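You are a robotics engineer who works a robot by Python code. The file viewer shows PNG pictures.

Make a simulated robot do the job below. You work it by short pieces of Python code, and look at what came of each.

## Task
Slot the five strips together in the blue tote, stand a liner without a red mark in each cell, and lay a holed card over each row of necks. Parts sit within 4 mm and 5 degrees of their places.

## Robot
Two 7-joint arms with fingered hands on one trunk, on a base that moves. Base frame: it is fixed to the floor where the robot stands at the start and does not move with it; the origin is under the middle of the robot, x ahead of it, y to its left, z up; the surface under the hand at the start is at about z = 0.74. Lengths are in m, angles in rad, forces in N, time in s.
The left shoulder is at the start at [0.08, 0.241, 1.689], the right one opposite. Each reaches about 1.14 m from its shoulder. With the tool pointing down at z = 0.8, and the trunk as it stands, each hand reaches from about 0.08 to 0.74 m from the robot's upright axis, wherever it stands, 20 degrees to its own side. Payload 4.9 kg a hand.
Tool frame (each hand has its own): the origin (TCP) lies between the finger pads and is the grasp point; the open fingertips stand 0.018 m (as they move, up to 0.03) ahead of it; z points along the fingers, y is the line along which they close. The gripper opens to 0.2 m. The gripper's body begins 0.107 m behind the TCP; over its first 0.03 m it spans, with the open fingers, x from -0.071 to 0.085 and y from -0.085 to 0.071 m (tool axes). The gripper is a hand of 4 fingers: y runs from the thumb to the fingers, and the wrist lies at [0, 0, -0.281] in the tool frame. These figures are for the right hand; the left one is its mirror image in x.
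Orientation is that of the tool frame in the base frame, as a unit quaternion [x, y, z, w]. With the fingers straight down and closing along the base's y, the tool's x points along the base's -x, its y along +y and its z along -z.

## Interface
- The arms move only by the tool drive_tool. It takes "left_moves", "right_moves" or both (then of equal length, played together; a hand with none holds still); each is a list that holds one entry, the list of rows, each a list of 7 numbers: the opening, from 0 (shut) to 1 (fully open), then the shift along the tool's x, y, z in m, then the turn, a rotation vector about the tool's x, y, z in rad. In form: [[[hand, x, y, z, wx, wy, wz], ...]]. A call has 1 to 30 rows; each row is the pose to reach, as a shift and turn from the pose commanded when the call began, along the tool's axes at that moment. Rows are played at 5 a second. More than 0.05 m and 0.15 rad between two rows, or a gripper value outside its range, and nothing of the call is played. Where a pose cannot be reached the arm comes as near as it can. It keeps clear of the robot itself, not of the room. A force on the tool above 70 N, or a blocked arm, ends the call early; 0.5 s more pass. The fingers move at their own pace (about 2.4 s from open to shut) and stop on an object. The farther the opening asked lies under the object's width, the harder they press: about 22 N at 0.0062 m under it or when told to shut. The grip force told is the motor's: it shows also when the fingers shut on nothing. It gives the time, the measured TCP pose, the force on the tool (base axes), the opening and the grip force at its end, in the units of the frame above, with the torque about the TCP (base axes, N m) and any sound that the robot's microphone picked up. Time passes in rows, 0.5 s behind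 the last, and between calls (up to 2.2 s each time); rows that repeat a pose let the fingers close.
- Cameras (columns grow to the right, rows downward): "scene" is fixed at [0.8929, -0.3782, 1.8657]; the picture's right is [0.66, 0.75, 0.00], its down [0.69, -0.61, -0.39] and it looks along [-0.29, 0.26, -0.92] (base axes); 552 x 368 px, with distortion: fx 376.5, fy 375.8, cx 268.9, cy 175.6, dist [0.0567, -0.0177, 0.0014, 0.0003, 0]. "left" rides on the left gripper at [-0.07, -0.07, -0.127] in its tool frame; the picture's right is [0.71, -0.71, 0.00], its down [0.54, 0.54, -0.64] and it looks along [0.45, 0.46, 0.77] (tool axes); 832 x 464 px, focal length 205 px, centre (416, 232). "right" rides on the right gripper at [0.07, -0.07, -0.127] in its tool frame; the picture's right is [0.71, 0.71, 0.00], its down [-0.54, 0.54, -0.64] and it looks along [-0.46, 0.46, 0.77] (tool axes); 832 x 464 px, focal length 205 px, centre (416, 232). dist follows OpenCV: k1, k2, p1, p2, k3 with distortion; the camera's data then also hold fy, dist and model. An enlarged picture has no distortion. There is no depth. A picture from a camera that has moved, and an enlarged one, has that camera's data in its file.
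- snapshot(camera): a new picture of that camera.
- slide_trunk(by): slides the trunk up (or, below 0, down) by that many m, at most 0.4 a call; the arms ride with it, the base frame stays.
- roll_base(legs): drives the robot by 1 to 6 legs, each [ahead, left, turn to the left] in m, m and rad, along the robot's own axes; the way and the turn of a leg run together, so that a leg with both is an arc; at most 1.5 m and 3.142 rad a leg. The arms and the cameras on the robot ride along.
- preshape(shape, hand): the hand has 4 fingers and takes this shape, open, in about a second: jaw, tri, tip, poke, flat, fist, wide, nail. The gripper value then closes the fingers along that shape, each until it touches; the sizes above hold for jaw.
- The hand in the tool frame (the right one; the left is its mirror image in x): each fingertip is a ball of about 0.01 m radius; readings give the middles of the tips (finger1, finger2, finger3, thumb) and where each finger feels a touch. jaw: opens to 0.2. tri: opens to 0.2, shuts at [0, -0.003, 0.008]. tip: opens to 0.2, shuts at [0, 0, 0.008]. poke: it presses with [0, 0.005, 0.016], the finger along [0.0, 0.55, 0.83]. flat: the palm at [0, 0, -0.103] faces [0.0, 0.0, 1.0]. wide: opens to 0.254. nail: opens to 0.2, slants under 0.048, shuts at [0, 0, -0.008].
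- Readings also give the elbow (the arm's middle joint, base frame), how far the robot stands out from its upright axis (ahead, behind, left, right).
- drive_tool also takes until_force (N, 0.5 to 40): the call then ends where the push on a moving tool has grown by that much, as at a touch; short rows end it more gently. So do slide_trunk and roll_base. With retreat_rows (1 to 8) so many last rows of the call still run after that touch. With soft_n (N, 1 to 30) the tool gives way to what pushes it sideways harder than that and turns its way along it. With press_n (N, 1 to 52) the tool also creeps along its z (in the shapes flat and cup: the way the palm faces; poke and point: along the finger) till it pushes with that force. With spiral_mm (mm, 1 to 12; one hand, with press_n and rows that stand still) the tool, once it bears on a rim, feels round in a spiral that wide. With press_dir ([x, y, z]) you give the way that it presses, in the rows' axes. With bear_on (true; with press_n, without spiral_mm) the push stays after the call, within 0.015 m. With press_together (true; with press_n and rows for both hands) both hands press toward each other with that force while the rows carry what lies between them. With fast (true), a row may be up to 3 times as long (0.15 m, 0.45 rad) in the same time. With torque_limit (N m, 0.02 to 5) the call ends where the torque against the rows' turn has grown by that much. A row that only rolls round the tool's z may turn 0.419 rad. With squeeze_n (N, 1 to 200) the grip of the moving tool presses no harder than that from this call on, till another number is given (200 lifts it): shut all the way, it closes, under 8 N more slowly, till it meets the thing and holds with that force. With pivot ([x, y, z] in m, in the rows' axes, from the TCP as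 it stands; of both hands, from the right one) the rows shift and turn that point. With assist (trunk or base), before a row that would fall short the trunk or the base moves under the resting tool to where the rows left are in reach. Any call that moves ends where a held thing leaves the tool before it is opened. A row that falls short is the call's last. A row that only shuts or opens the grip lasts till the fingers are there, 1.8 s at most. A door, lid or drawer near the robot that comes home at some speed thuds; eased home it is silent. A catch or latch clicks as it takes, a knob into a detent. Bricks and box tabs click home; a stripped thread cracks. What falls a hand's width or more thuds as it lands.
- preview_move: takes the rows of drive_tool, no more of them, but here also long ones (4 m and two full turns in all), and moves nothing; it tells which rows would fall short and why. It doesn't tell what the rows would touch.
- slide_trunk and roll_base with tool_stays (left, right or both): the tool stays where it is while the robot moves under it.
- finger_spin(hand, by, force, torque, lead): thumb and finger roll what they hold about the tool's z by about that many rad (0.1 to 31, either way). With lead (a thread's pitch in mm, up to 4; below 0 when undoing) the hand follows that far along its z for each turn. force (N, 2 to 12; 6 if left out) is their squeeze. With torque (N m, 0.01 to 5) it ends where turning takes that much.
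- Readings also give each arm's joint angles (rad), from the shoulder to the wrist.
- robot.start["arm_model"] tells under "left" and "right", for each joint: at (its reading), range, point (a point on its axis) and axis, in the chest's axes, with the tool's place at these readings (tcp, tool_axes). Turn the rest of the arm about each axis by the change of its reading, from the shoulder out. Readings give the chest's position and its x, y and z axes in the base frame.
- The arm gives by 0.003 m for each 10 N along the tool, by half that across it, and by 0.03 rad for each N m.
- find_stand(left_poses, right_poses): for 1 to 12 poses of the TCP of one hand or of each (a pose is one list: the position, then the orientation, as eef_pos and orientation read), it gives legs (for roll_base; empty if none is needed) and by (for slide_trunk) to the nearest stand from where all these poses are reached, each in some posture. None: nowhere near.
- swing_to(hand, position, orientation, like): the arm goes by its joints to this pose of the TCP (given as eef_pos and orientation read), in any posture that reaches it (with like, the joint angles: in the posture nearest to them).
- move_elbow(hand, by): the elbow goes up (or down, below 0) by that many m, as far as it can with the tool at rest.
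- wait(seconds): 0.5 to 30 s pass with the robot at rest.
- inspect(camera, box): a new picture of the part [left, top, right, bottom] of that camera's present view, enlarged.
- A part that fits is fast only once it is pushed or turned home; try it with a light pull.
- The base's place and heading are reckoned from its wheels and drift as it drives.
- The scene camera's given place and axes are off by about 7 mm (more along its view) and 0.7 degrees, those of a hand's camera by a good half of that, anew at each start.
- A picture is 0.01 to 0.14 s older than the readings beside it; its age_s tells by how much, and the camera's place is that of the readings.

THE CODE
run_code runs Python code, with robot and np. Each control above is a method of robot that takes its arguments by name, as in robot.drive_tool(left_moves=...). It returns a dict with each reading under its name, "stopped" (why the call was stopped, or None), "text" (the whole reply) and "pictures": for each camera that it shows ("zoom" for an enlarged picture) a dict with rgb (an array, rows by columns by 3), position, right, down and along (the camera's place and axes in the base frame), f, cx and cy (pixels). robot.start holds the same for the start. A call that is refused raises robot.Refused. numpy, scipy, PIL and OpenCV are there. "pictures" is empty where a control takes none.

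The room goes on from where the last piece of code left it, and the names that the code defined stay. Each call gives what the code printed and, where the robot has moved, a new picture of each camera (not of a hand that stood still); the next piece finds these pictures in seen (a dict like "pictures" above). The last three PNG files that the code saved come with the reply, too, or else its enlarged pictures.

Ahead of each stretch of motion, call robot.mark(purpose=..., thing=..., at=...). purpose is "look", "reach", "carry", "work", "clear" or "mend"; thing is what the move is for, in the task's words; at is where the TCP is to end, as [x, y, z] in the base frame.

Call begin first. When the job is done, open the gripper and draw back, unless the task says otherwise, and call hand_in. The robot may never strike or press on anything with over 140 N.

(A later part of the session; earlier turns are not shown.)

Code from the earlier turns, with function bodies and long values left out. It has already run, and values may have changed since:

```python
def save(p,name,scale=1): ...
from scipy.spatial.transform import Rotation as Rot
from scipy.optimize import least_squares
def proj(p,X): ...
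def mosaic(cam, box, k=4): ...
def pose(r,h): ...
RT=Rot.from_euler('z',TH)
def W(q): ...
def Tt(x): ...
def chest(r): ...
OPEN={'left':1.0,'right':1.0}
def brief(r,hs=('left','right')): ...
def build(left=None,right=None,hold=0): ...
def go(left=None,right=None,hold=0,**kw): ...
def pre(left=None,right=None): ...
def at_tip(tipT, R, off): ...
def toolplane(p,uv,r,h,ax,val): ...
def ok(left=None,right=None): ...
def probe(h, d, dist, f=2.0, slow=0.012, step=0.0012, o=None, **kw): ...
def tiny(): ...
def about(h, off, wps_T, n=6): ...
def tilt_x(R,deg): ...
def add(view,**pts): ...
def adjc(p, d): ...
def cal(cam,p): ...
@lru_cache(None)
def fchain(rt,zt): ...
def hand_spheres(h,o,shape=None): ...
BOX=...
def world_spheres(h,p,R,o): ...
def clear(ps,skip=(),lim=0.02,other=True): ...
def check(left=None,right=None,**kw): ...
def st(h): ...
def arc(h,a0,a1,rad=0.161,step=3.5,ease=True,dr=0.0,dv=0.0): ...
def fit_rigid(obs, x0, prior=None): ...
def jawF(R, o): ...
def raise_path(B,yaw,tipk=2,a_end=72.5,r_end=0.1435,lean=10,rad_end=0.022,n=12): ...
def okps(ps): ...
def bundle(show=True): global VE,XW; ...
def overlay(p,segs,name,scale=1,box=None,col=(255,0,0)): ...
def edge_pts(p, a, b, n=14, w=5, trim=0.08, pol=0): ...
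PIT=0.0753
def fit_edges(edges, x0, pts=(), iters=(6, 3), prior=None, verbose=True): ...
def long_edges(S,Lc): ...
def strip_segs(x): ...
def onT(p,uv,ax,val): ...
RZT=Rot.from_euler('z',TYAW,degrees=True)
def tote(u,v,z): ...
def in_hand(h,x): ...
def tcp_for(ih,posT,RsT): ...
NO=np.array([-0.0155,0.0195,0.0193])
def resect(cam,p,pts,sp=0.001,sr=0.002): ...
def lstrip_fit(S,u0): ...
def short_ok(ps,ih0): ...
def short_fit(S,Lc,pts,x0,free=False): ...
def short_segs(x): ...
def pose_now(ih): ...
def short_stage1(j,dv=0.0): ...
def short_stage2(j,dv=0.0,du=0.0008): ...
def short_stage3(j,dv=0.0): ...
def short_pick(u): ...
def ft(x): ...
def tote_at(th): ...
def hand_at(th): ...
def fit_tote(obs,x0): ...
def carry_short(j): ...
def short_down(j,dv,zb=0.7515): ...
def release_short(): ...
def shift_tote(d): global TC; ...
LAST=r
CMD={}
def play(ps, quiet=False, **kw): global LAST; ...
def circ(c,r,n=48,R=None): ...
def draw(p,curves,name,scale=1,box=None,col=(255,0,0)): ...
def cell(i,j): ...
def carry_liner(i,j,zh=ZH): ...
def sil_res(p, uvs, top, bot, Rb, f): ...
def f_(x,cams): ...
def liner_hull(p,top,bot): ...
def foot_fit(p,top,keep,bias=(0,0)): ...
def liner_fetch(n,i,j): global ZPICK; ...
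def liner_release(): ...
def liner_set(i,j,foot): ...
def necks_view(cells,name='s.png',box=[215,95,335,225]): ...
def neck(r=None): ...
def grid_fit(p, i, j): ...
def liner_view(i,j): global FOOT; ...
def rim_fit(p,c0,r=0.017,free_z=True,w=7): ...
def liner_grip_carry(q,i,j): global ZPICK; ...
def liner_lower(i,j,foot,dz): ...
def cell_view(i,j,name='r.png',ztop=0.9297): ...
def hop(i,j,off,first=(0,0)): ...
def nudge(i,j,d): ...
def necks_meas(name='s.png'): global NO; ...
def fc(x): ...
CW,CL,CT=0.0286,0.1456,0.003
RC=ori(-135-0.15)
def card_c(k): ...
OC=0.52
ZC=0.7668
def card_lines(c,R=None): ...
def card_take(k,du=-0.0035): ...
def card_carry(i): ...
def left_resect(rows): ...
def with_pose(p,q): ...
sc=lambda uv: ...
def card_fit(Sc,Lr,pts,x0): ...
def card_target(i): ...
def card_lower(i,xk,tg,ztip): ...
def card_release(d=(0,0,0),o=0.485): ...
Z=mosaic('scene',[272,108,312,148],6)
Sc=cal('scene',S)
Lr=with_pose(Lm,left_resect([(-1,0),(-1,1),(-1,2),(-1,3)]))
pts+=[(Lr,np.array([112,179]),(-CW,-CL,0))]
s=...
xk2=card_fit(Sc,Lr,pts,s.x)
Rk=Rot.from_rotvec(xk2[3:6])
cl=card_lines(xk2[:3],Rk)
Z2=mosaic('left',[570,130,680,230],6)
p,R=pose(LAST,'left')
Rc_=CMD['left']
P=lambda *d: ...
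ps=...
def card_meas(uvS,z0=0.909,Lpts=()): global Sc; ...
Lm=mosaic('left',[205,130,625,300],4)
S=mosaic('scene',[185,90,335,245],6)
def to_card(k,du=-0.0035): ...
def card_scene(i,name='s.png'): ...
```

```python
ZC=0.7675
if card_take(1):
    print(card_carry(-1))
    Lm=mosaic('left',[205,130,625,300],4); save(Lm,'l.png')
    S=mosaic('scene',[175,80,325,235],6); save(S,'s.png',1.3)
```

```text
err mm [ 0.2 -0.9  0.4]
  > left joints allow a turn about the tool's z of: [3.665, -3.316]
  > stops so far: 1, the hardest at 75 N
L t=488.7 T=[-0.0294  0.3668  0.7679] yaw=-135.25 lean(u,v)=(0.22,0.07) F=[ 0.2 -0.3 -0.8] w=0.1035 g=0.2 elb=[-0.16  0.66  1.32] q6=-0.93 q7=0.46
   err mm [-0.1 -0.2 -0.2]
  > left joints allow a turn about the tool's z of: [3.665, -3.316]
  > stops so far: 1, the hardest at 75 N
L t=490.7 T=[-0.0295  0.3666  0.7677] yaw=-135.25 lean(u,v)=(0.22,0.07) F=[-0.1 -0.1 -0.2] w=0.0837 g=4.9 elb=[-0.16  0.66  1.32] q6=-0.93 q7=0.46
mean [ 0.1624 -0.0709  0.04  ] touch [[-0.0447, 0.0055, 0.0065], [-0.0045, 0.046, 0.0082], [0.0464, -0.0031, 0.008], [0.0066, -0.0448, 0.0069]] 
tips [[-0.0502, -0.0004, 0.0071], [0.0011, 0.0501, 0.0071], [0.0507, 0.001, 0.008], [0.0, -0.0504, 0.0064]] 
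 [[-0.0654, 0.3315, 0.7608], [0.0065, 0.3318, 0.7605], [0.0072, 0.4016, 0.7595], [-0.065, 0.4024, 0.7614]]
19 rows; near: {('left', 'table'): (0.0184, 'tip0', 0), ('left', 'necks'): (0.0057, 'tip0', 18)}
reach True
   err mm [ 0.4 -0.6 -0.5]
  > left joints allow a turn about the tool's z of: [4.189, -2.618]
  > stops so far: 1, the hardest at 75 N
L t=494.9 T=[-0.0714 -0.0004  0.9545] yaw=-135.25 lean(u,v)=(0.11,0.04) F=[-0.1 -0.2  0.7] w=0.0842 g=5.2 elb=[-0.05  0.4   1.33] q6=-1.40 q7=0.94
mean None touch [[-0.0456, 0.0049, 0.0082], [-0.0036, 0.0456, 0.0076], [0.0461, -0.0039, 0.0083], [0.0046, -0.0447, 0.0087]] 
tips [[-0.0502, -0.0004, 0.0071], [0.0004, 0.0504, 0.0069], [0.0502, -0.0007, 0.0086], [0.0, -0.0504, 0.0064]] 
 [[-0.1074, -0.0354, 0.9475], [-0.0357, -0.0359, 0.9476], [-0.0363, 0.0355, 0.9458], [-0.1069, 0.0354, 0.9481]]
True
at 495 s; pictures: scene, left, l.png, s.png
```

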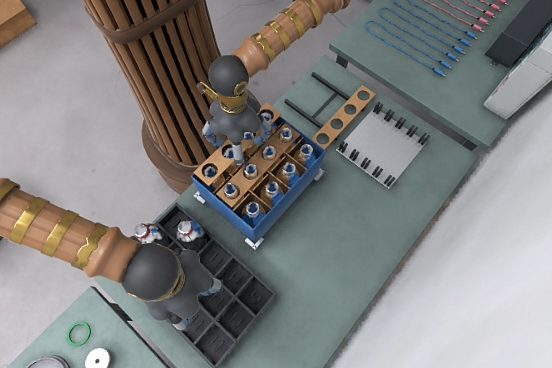

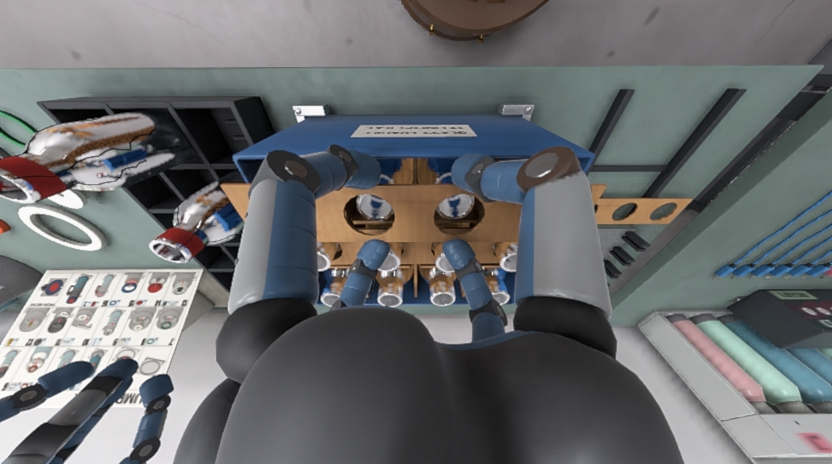

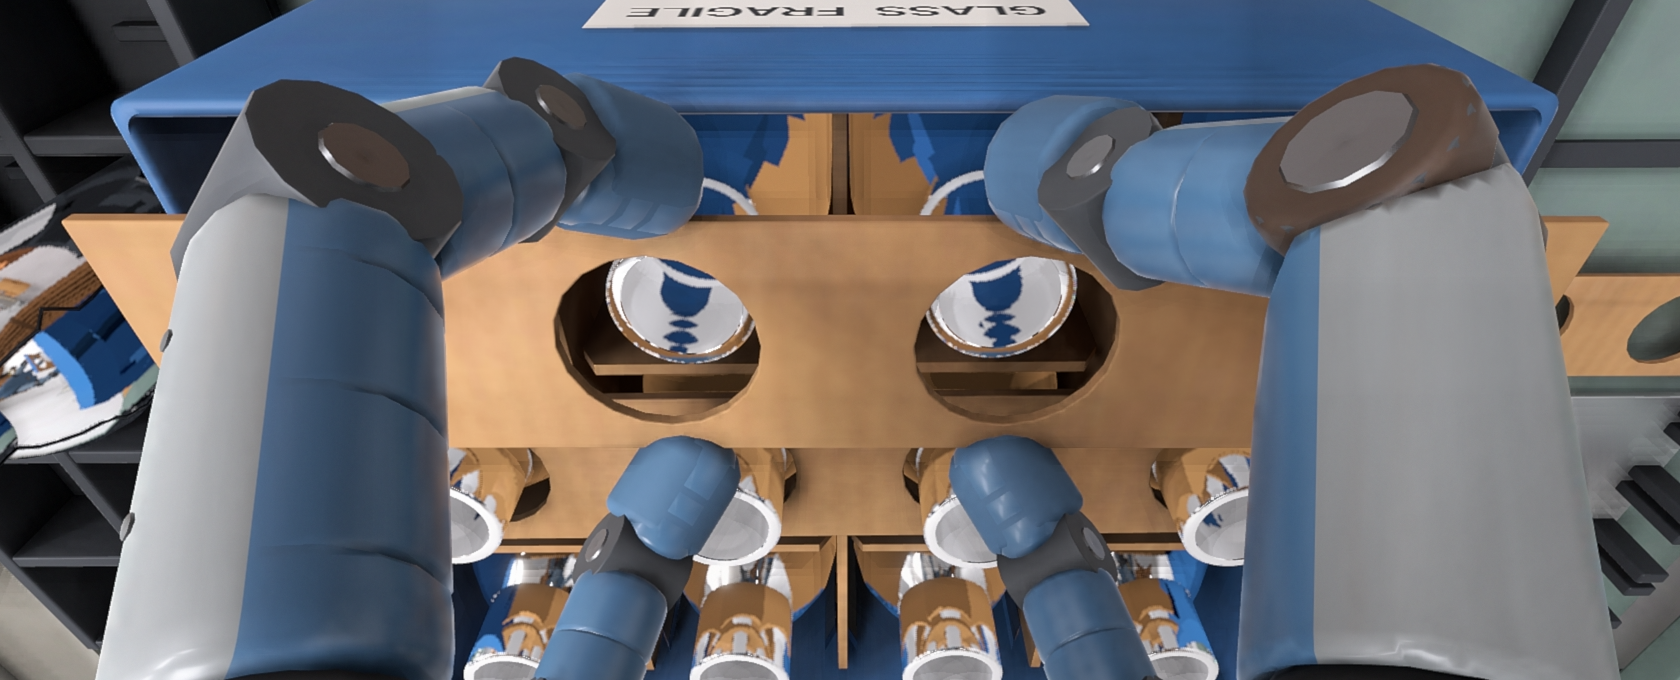

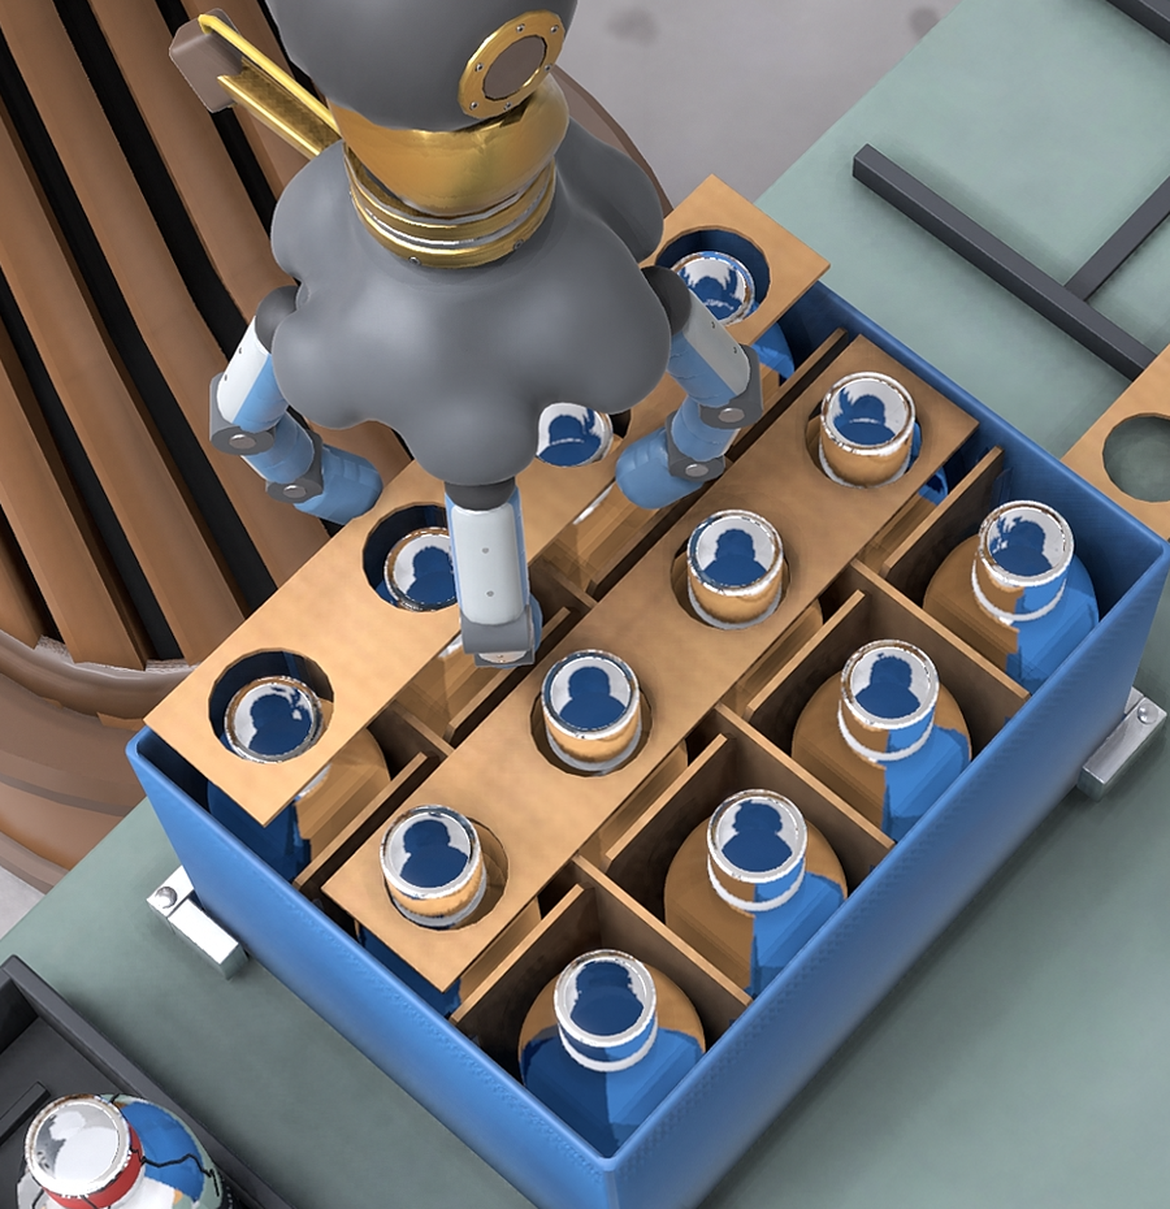

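```python
Lr=with_pose(Lm,left_resect([(-1,1),(-1,2),(0,0),(0,1),(0,2),(0,3)])); Sc=cal('scene',S)
def card_pose(uvS,uvL):
    pts=[(Sc,sc(uv),l) for uv,l in zip(uvS,[(-CW,-CL,0),(CW,-CL,0),(-CW,CL,0),(CW,CL,0)]) if uv]+[(Lr,np.array(uv),l) for uv,l in zip(uvL,[(-CW,-CL,0),(-CW,CL,0)]) if uv]
    p,R=pose(LAST,'left')
    s=least_squares(lambda x:np.concatenate([proj(c,W(x[:3]+Rot.from_rotvec(x[3:]).apply(l)))[0]-uv for c,uv,l in pts]),np.r_[Tt(p)-[0,0,0.007],0,0,0],x_scale='jac'); print(s.x[:3],np.degrees(s.x[3:]),s.fun.round(1))
    xk=card_fit(Sc,Lr,pts,s.x); print('in hand',xk[:3]-Tt(p))
    cl=card_lines(xk[:3],Rot.from_rotvec(xk[3:6]))
    draw(Lr,cl+[circ(np.r_[cell(i,j)+NO[i,j],0.93],0.017) for i in (-1,0,1) for j in range(4)]+[np.array([tote(a_*0.1116,b_*0.1496,0.913) for a_,b_ in ((-1,-1),(-1,1),(1,1),(1,-1),(-1,-1))])],'l.png')
    return xk
xk=card_pose([(143,720),(265,824),(712,175),(830,265)],[(62,219),(1609,222)])
TG=card_target(-1); print(tote(-PIT,0,0))
```

```text
rim (-1, 1) [0.5 0.3] 41
  rim (-1, 2) [0.5 1. ] 43
  rim (0, 0) [ 2. -1.] 33
  rim (0, 1) [ 1.5 -0.3] 31
  rim (0, 2) [1.3 0.3] 36
  rim (0, 3) [2. 1.] 36
resect [-0.0005 -0.0006  0.001   0.0007  0.0009 -0.0005] 1.3
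[-0.0716 -0.0004  0.9449] [ 0.2206  1.5677 -0.5185] [ 0.5 -0.9 -1.4  0.6  0.1 -0.9 -0.5 -0.1  0.3  0.3 -0.3  0. ]
res [(6, -0.7, 0.3), (8, 0.4, 0.1), (6, 0.4, 0.2), (2, -0.5, 0.1), (1, 1.7, 0.0), (4, 0.1, 0.3), (6, -0.1, 0.2), (2, -0.3, 0.0), (2, -1.0, 1.0), (2, -0.5, 0.3), (2, -0.8, 0.3), (2, -0.9, 0.6), (2, 1.1, 0.9)]
sd [0.1116 0.179  0.1926] [0.1024 0.2719 0.0787] []
pose [-0.0716 -0.0009  0.946 ] [ 0.38  0.19 -0.58] []
in hand [-0.0001 -0.0005 -0.0085]
target off [-1.1 -0.3] yaw -0.02 neck-hole [1.4 2.2 2.2 1.5]
[-0.0718  0.0002  0.    ]
at 495 s; pictures: l.png
```

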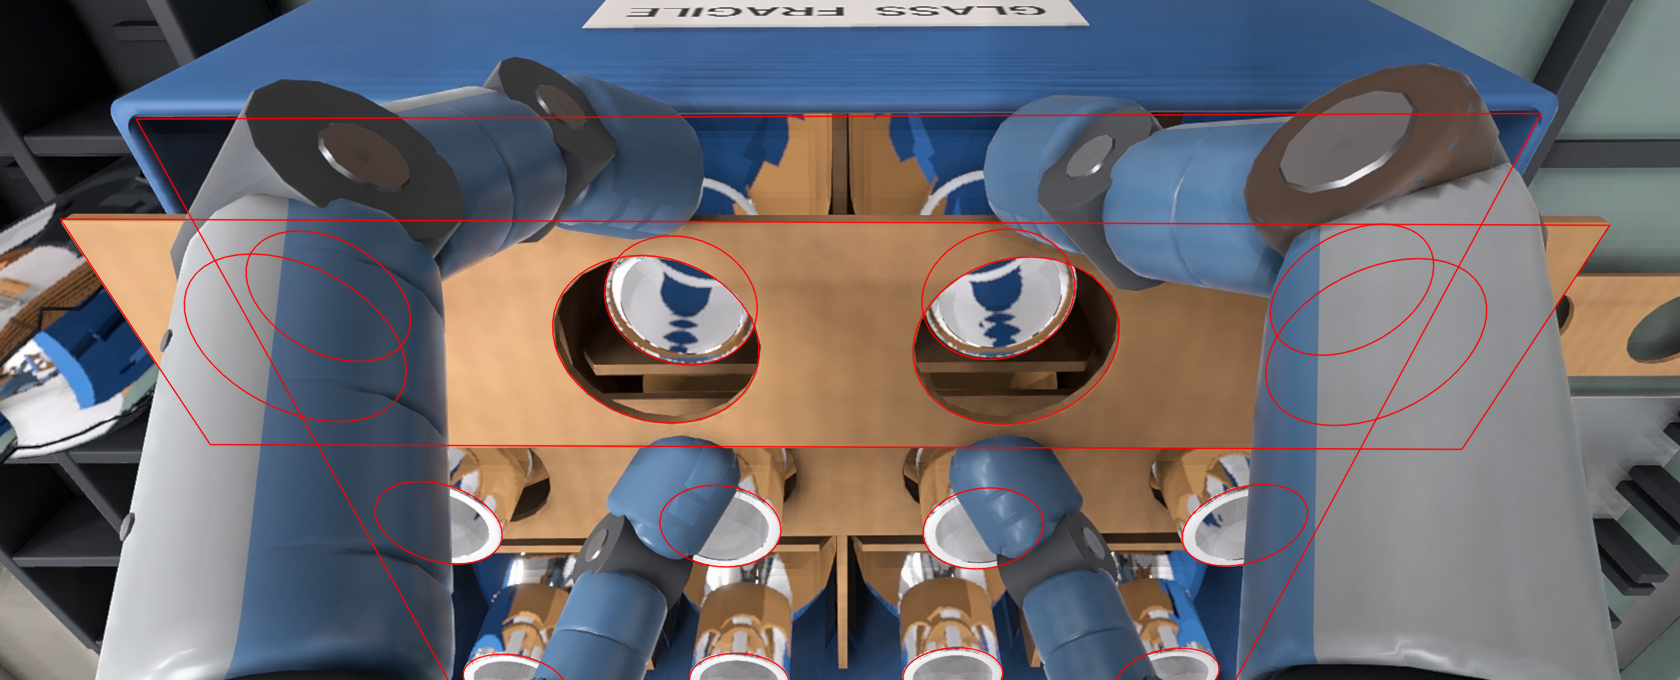

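```python
import inspect as _i
tg=np.r_[tote(-PIT,0,0)[:2]+[-0.0007,-0.001],np.radians(-0.15)]
robot.mark(purpose='carry',thing='holed card',at=W(np.r_[tg[:2],0.934]).tolist())
okk=card_lower(-1,xk,tg,0.926); print(okk)
Lm=mosaic('left',[205,130,625,300],4); save(Lm,'l.png')
S=mosaic('scene',[185,90,335,245],6); save(S,'s.png')
```

```text
STOPPED: stopped in row 7 (left hand): the force on the tool changed by as much as was asked; the commanded pose now lies on the row's line, as far along as the tool got
  > left joints allow a turn about the tool's z of: [4.189, -2.618]
  > stops so far: 1, the hardest at 75 N
  > stopped in row 7 (left hand): the force on the tool changed by as much as was asked; the commanded pose now lies on the row's line, as far along as the tool got
L t=497.1 T=[-0.0712 -0.0005  0.9354] yaw=-134.74 lean(u,v)=(-0.22,0.29) F=[0.1 0.4 0.4] w=0.0847 g=4.7 elb=[-0.05  0.41  1.32] q6=-1.37 q7=0.94
card [-0.0713 -0.001   0.9269] off [ 1.2 -0.3] [ 0.13 -0.14 -0.06]
mean None touch [[-0.0451, 0.0052, 0.0066], [-0.0046, 0.0456, 0.0084], [0.0461, -0.0046, 0.0085], [0.0054, -0.0449, 0.0079]] 
tips [[-0.0502, -0.0004, 0.0071], [0.0004, 0.0504, 0.0069], [0.0502, -0.0007, 0.0086], [0.0, -0.0504, 0.0064]] 
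 [[-0.1068, -0.0359, 0.9283], [-0.0351, -0.0357, 0.9288], [-0.0364, 0.0356, 0.9268], [-0.107, 0.035, 0.9287]]
False
at 497 s; pictures: scene, left, l.png, s.png
```

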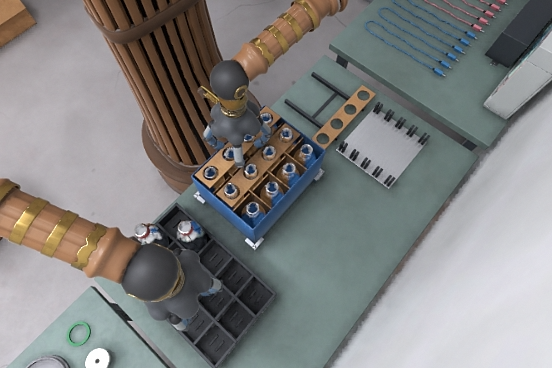

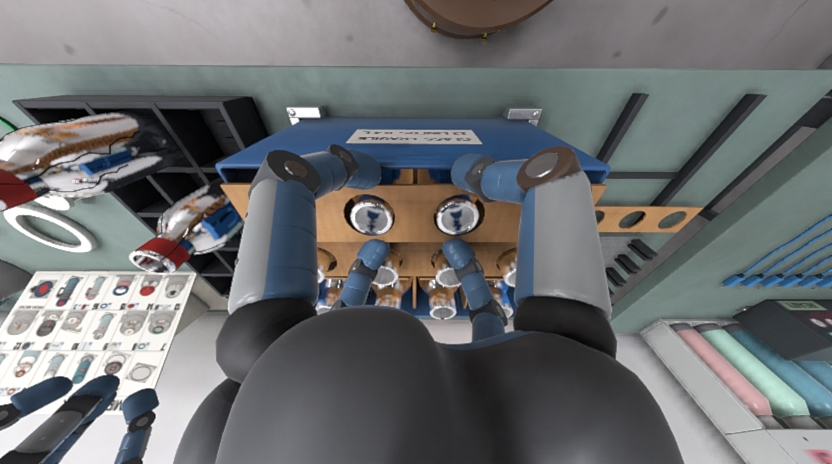

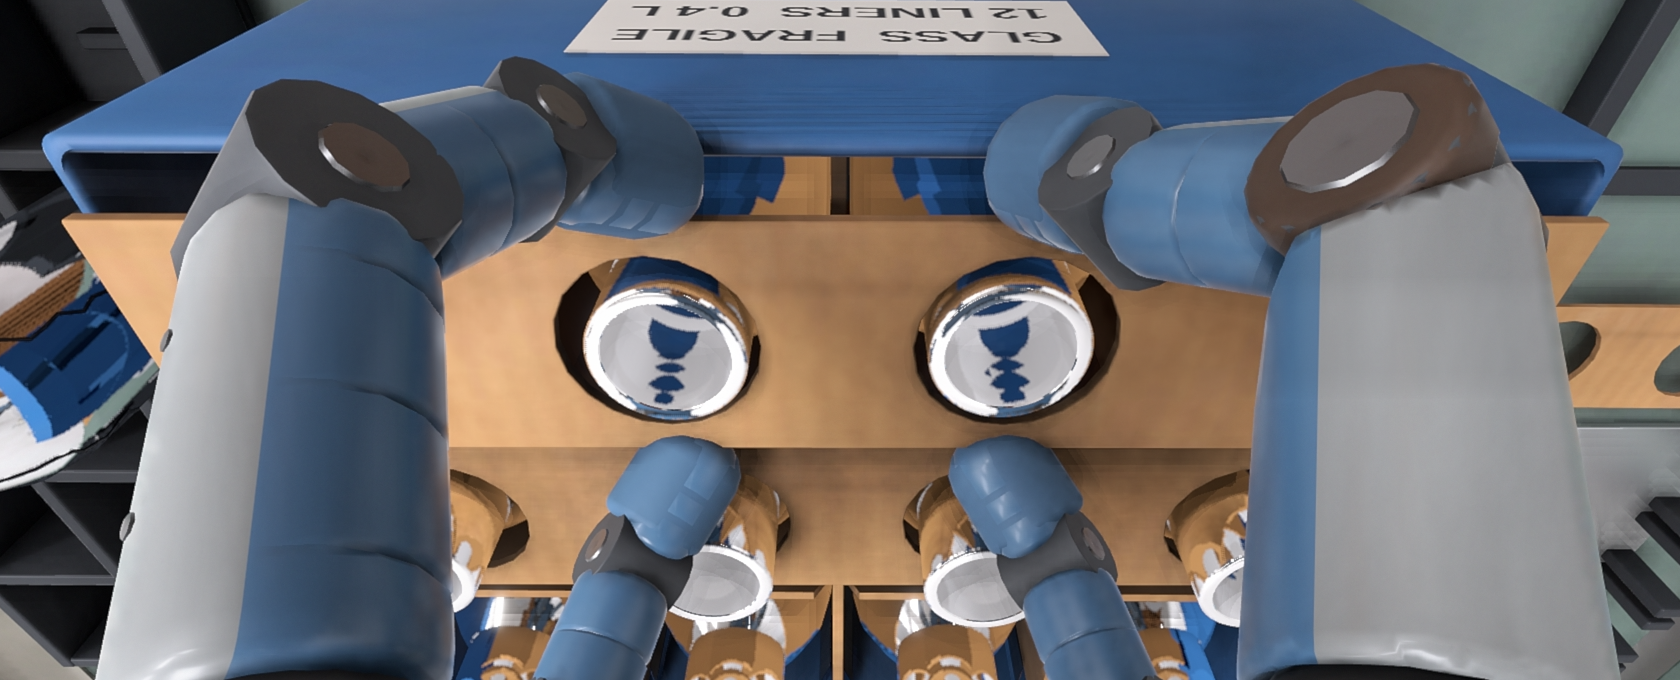

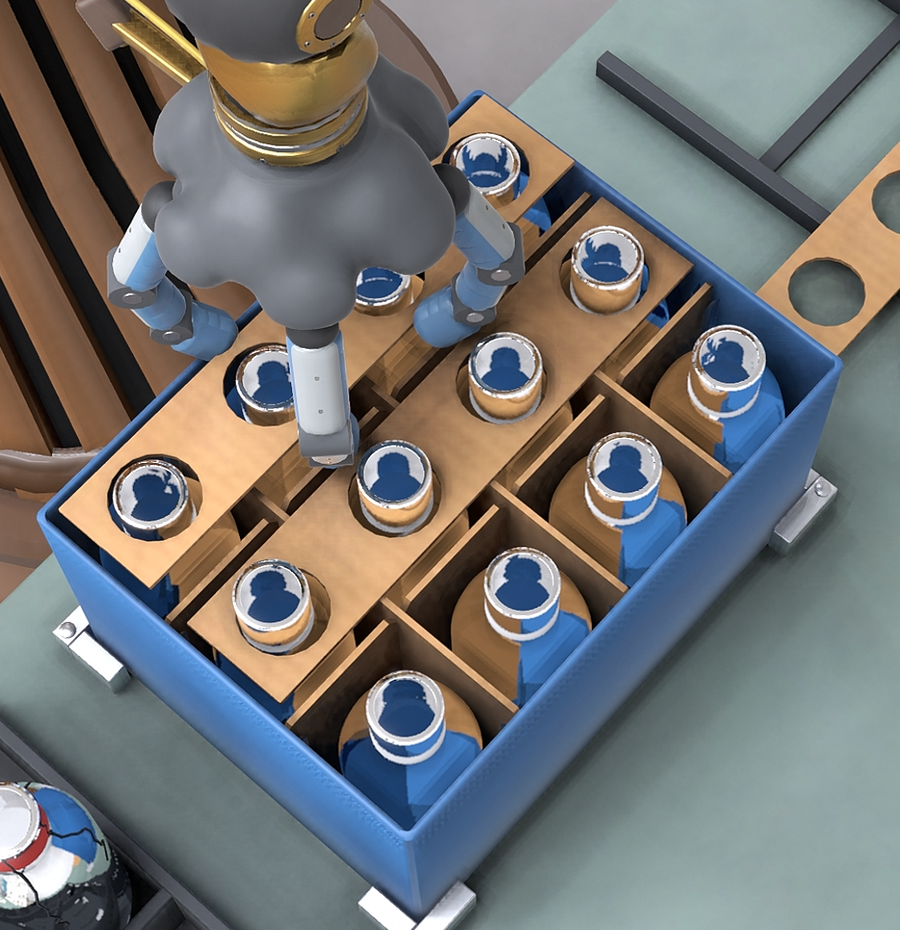

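```python
p,R=pose(LAST,'left')
robot.mark(purpose='clear',thing='holed card',at=p.tolist())
r=play({'left':[(p,CMD['left'],o_) for o_ in (0.41,0.427,0.444,0.461,0.485)]}); st('left')
Lm=mosaic('left',[205,130,625,300],4); save(Lm,'l.png')
xs=card_scene([-1,0])
```

```text
err mm [-0.1  0.   0.2]
  > left joints allow a turn about the tool's z of: [4.189, -2.618]
  > stops so far: 1, the hardest at 75 N
L t=498.9 T=[-0.0713 -0.0005  0.9356] yaw=-134.74 lean(u,v)=(-0.22,0.29) F=[ 0.5 -0.3  0.8] w=0.0981 g=0.1 elb=[-0.05  0.41  1.32] q6=-1.37 q7=0.94
mean [0.1588 0.0606 0.27  ] touch None 
tips [[-0.0582, 0.0008, 0.0082], [-0.0001, 0.0588, 0.0072], [0.0581, -0.0003, 0.0087], [-0.0001, -0.0571, 0.0084]] 
 [[-0.1117, -0.0424, 0.9275], [-0.0296, -0.042, 0.9288], [-0.0306, 0.041, 0.9268], [-0.1119, 0.0396, 0.9268]]
-1 off mm [-1.5 -0.4 -0. ] deg [ 0.03 -0.42  0.18]
0 off mm [-1.9  2.  -0. ] deg [ 0.08 -0.33  0.2 ]
at 499 s; pictures: scene, left, l.png, s.png
```

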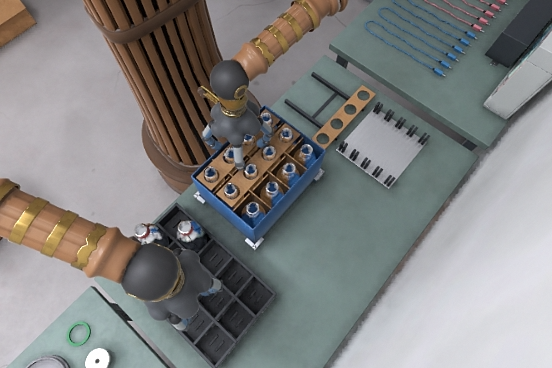

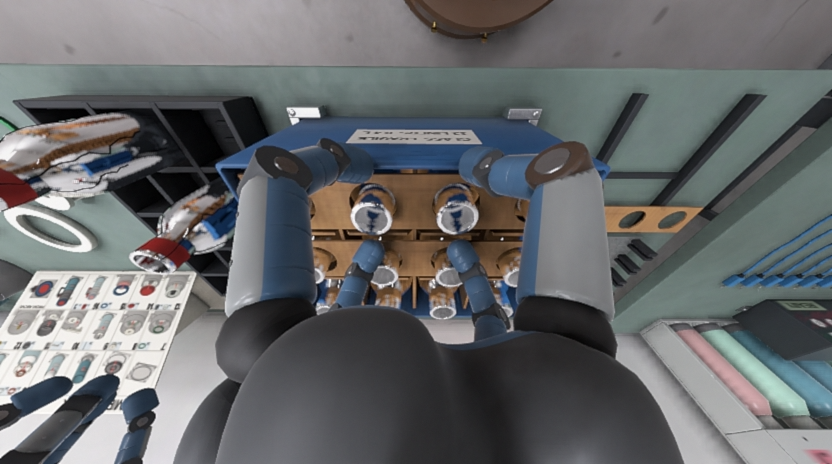

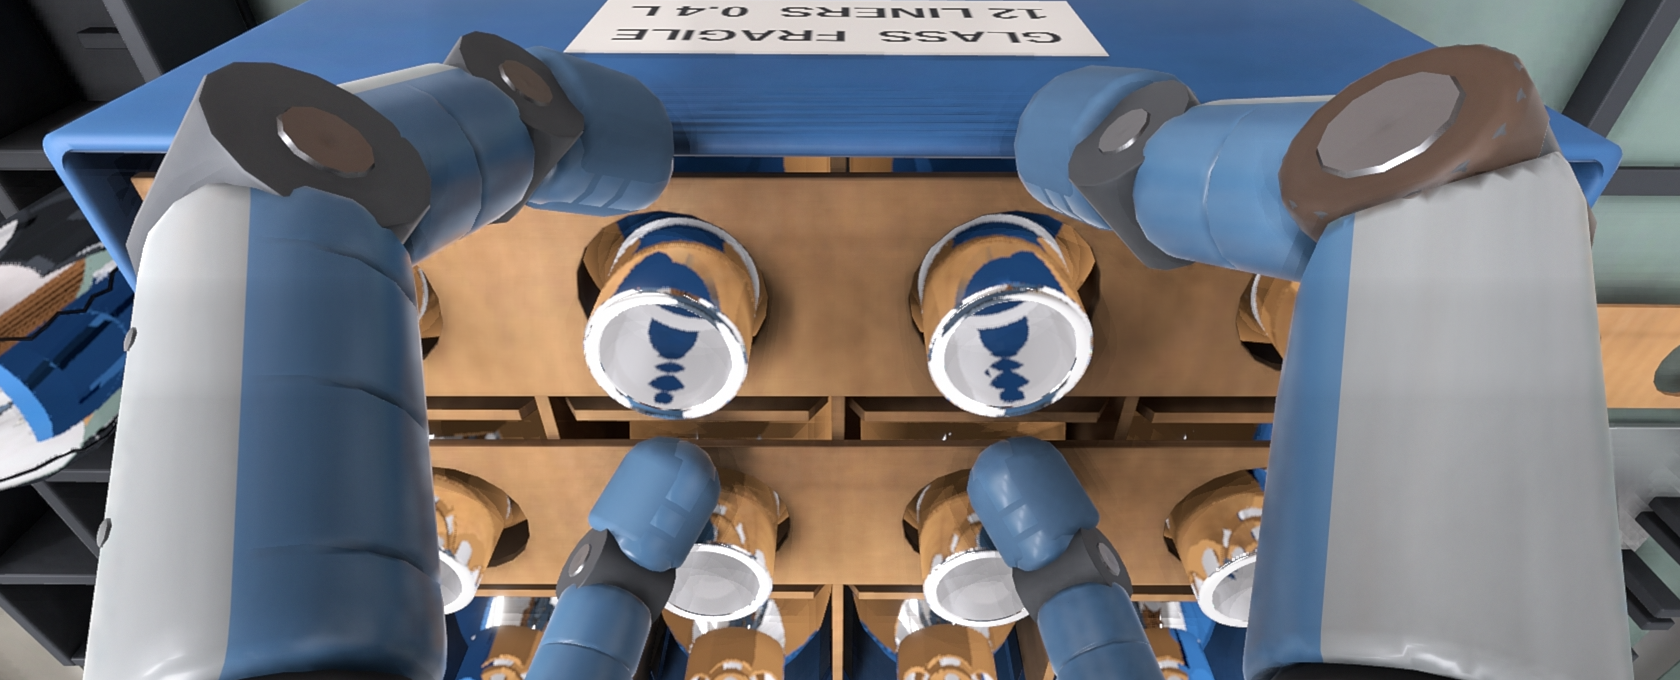

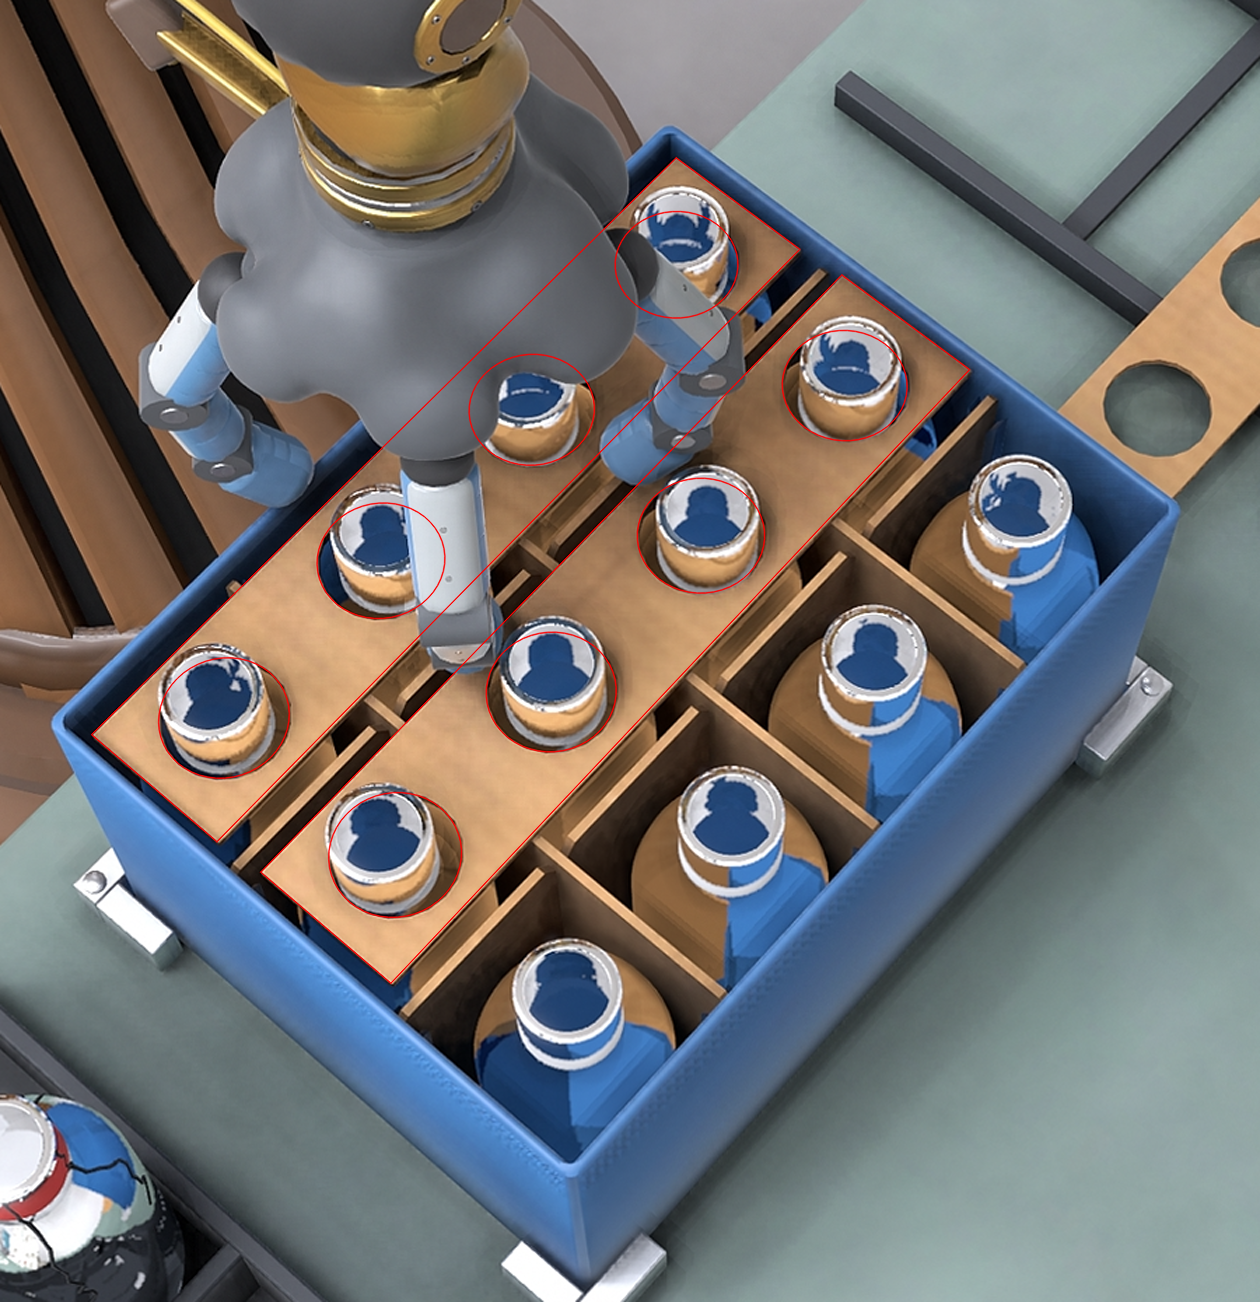

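```python
print(to_card(2))
```

```text
14 rows; near: {}
   err mm [-2.3  0.7 -1.5]
  > left joints allow a turn about the tool's z of: [3.491, -3.491]
  > stops so far: 1, the hardest at 75 N
L t=503.0 T=[0.0481 0.3682 0.788 ] yaw=-135.25 lean(u,v)=(0.18,0.18) F=[ 0.2 -0.   0.4] w=0.1039 g=0.2 elb=[-0.14  0.64  1.32] q6=-0.97 q7=0.28
mean None touch None 
tips [[-0.0619, 0.0, 0.0086], [0.0001, 0.0606, 0.0085], [0.0617, 0.0003, 0.0075], [0.0, -0.0608, 0.0079]] 
 [[0.0041, 0.3246, 0.7797], [0.0908, 0.3252, 0.7795], [0.0921, 0.4114, 0.7802], [0.0053, 0.4113, 0.7801]]
True
at 503 s; pictures: scene, left, l.png
```

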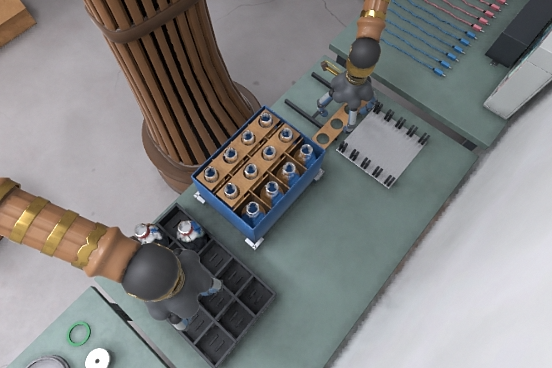

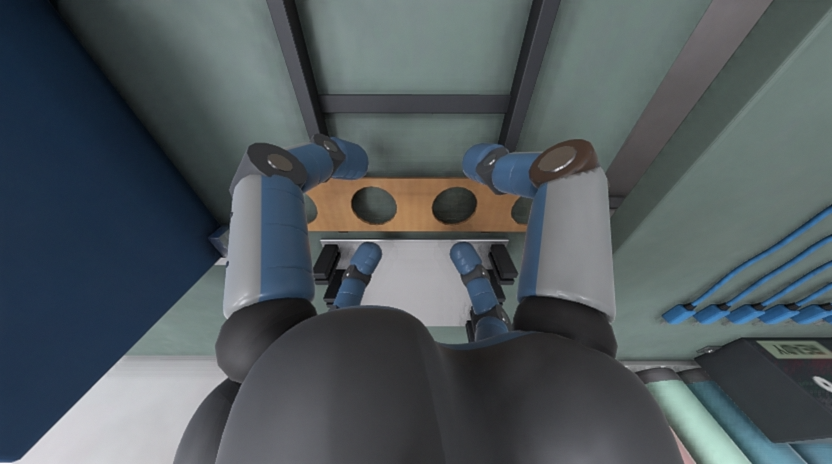

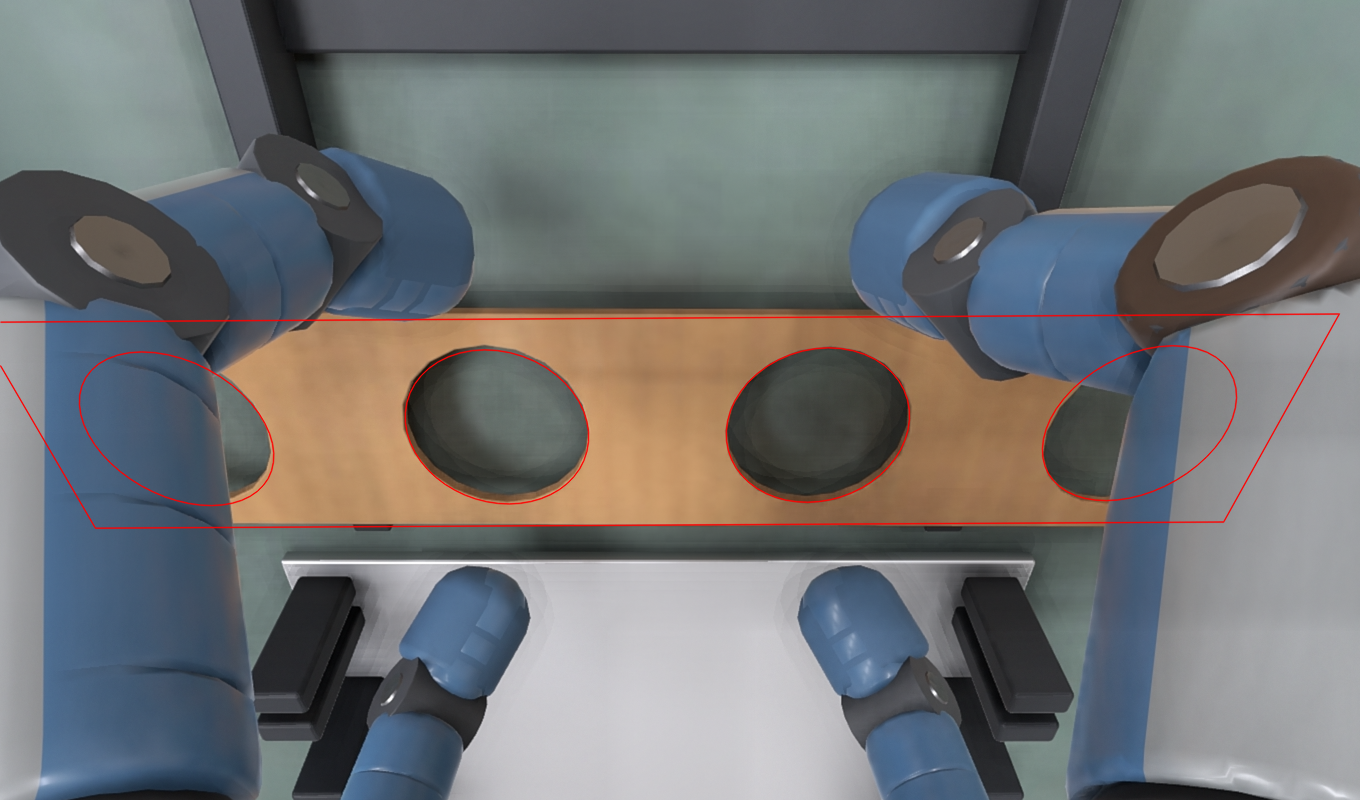

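```python
print({k:np.round(v,4).tolist() if hasattr(v,'__len__') else v for k,v in BOX.items()} if isinstance(BOX,dict) else BOX)
print(card_take(2,du=-0.0025))
Lm=mosaic('left',[205,130,625,300],4); save(Lm,'l.png')
```

```text
{'table': [-0.165, 0.47, -0.55, 0.545, 0.5, 0.7403], 'wall': [0.485, 0.6, -2.0, 2.0, 0.0, 3.0], 'toteF': [0.112, 0.119, -0.158, 0.155, 0.7, 0.916], 'toteN': [-0.116, -0.109, -0.158, 0.155, 0.7, 0.916], 'toteL': [-0.116, 0.119, 0.146, 0.155, 0.7, 0.916], 'toteR': [-0.116, 0.119, -0.158, -0.15, 0.7, 0.916], 'brL': [0.09, 0.131, 0.12, 0.168, 0.7, 0.76], 'brR': [0.09, 0.131, -0.168, -0.123, 0.7, 0.76], 'hold': [0.105, 0.314, 0.261, 0.29, 0.7, 0.774], 'hold2': [0.105, 0.314, 0.45, 0.485, 0.7, 0.774], 'crate': [-0.14, 0.262, -0.465, -0.217, 0.7, 0.795], 'linerB': [-0.13, 0.254, -0.456, -0.228, 0.7, 0.895], 'linerN': [-0.114, 0.238, -0.44, -0.244, 0.7, 0.932], 'tabL': [-0.17, 0.47, 0.575, 1.5, 0.5, 0.79], 'long1': [-0.0385, -0.0325, -0.15, 0.148, 0.7, 0.905], 'long2': [0.037, 0.043, -0.15, 0.148, 0.7, 0.906], 'sh-1': [-0.11, 0.114, -0.0788, -0.0754, 0.7, 0.905], 'sh0': [-0.11, 0.114, -0.003, 0.0005, 0.7, 0.905], 'sh1': [-0.11, 0.114, 0.0735, 0.077, 0.7, 0.905], 'necks': [-0.092, 0.099, -0.134, 0.134, 0.7, 0.931]}
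   err mm [ 1.8  0.4 -0.9]
  > left joints allow a turn about the tool's z of: [3.491, -3.491]
  > stops so far: 1, the hardest at 75 N
L t=504.5 T=[0.0532 0.3679 0.7666] yaw=-135.25 lean(u,v)=(-0.18,-0.18) F=[-0.1  0.2 -0.4] w=0.1039 g=0.2 elb=[-0.14  0.63  1.31] q6=-0.95 q7=0.26
   err mm [-0.  -0.1  0.2]
  > left joints allow a turn about the tool's z of: [3.491, -3.491]
  > stops so far: 1, the hardest at 75 N
L t=506.3 T=[0.0532 0.3678 0.7668] yaw=-135.25 lean(u,v)=(-0.18,-0.18) F=[-0.4  0.8  0.2] w=0.0863 g=4.9 elb=[-0.14  0.63  1.31] q6=-0.95 q7=0.26
mean [-0.2106  0.1677  0.11  ] touch [[-0.0467, 0.0052, 0.0086], [-0.0053, 0.0445, 0.0084], [0.0444, -0.0042, 0.0082], [0.0058, -0.0471, 0.0077]] 
tips [[-0.0522, -0.0012, 0.0065], [0.0008, 0.0503, 0.0076], [0.0508, 0.0006, 0.0081], [-0.0003, -0.0523, 0.0085]] 
 [[0.0153, 0.332, 0.7601], [0.0892, 0.3327, 0.7592], [0.0897, 0.4032, 0.7589], [0.0162, 0.4048, 0.7583]]
True
at 506 s; pictures: scene, left, l.png
```

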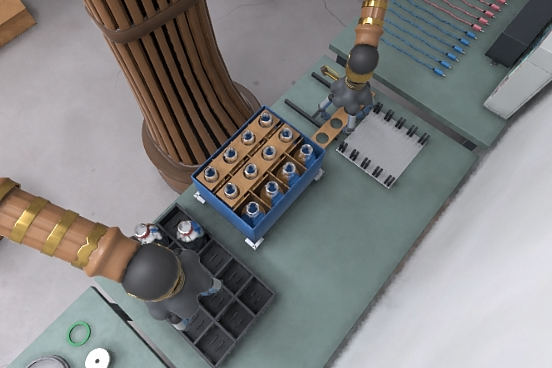

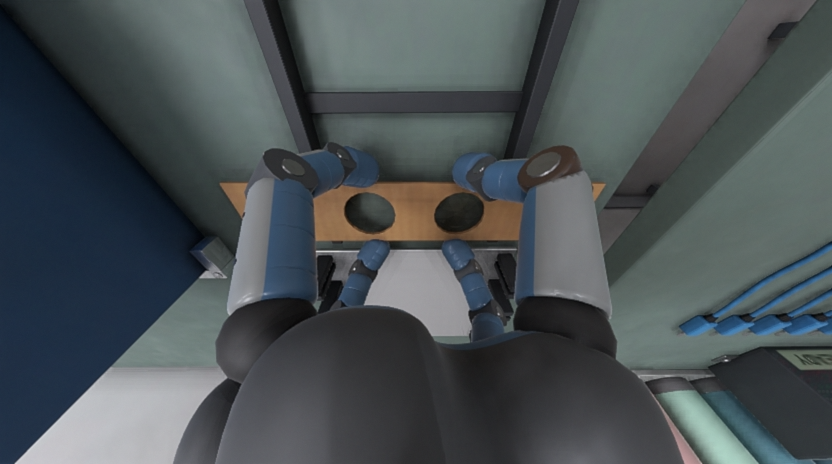

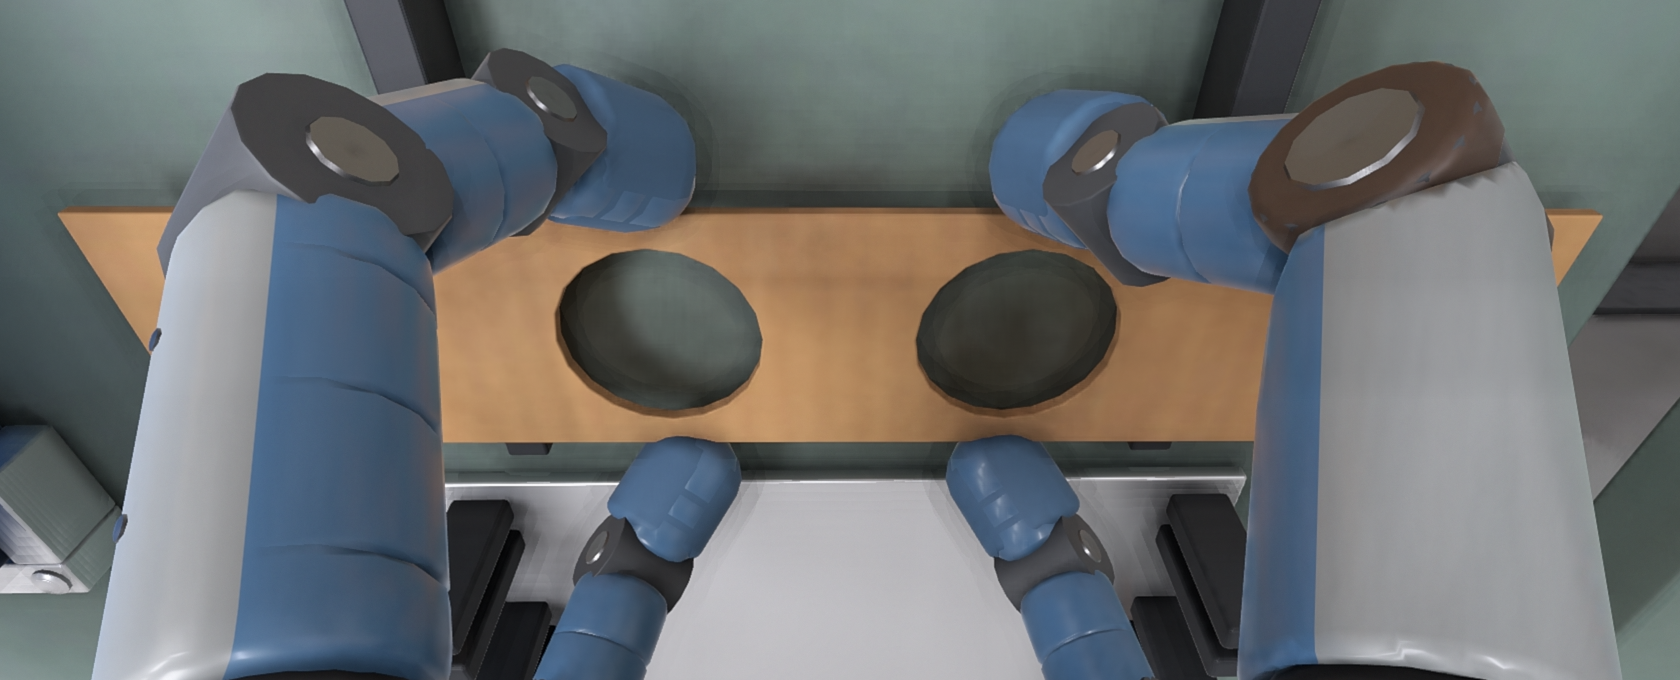

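```python
print(card_carry(1))
Lm=mosaic('left',[205,130,625,300],4); save(Lm,'l.png')
S=mosaic('scene',[185,90,335,245],6); Sc=cal('scene',S)
from PIL import Image
im=Image.fromarray(S['rgb']); im.resize((int(im.width*1.3),int(im.height*1.3)),Image.LANCZOS).save('s.png')
```

```text
19 rows; near: {('left', 'table'): (0.0175, 'tip2', 0), ('left', 'necks'): (0.0057, 'tip0', 18)}
reach True
   err mm [-1.2 -0.6  0.9]
  > left joints allow a turn about the tool's z of: [3.665, -2.793]
  > stops so far: 1, the hardest at 75 N
L t=510.5 T=[ 0.0776 -0.001   0.9559] yaw=-135.25 lean(u,v)=(-0.25,-0.33) F=[-0.3 -0.5 -0.1] w=0.0862 g=4.7 elb=[-0.03  0.38  1.37] q6=-1.29 q7=0.63
mean None touch [[-0.0472, 0.0052, 0.0078], [-0.0054, 0.0447, 0.0079], [0.0468, -0.0056, 0.0087], [0.0054, -0.0471, 0.009]] 
tips [[-0.053, -0.0009, 0.0071], [-0.0001, 0.0502, 0.0079], [0.0507, -0.0004, 0.0076], [-0.0003, -0.0523, 0.0085]] 
 [[0.0393, -0.0377, 0.9484], [0.1129, -0.0367, 0.948], [0.1133, 0.035, 0.9487], [0.0406, 0.0359, 0.9474]]
True
at 511 s; pictures: scene, left, l.png, s.png
```

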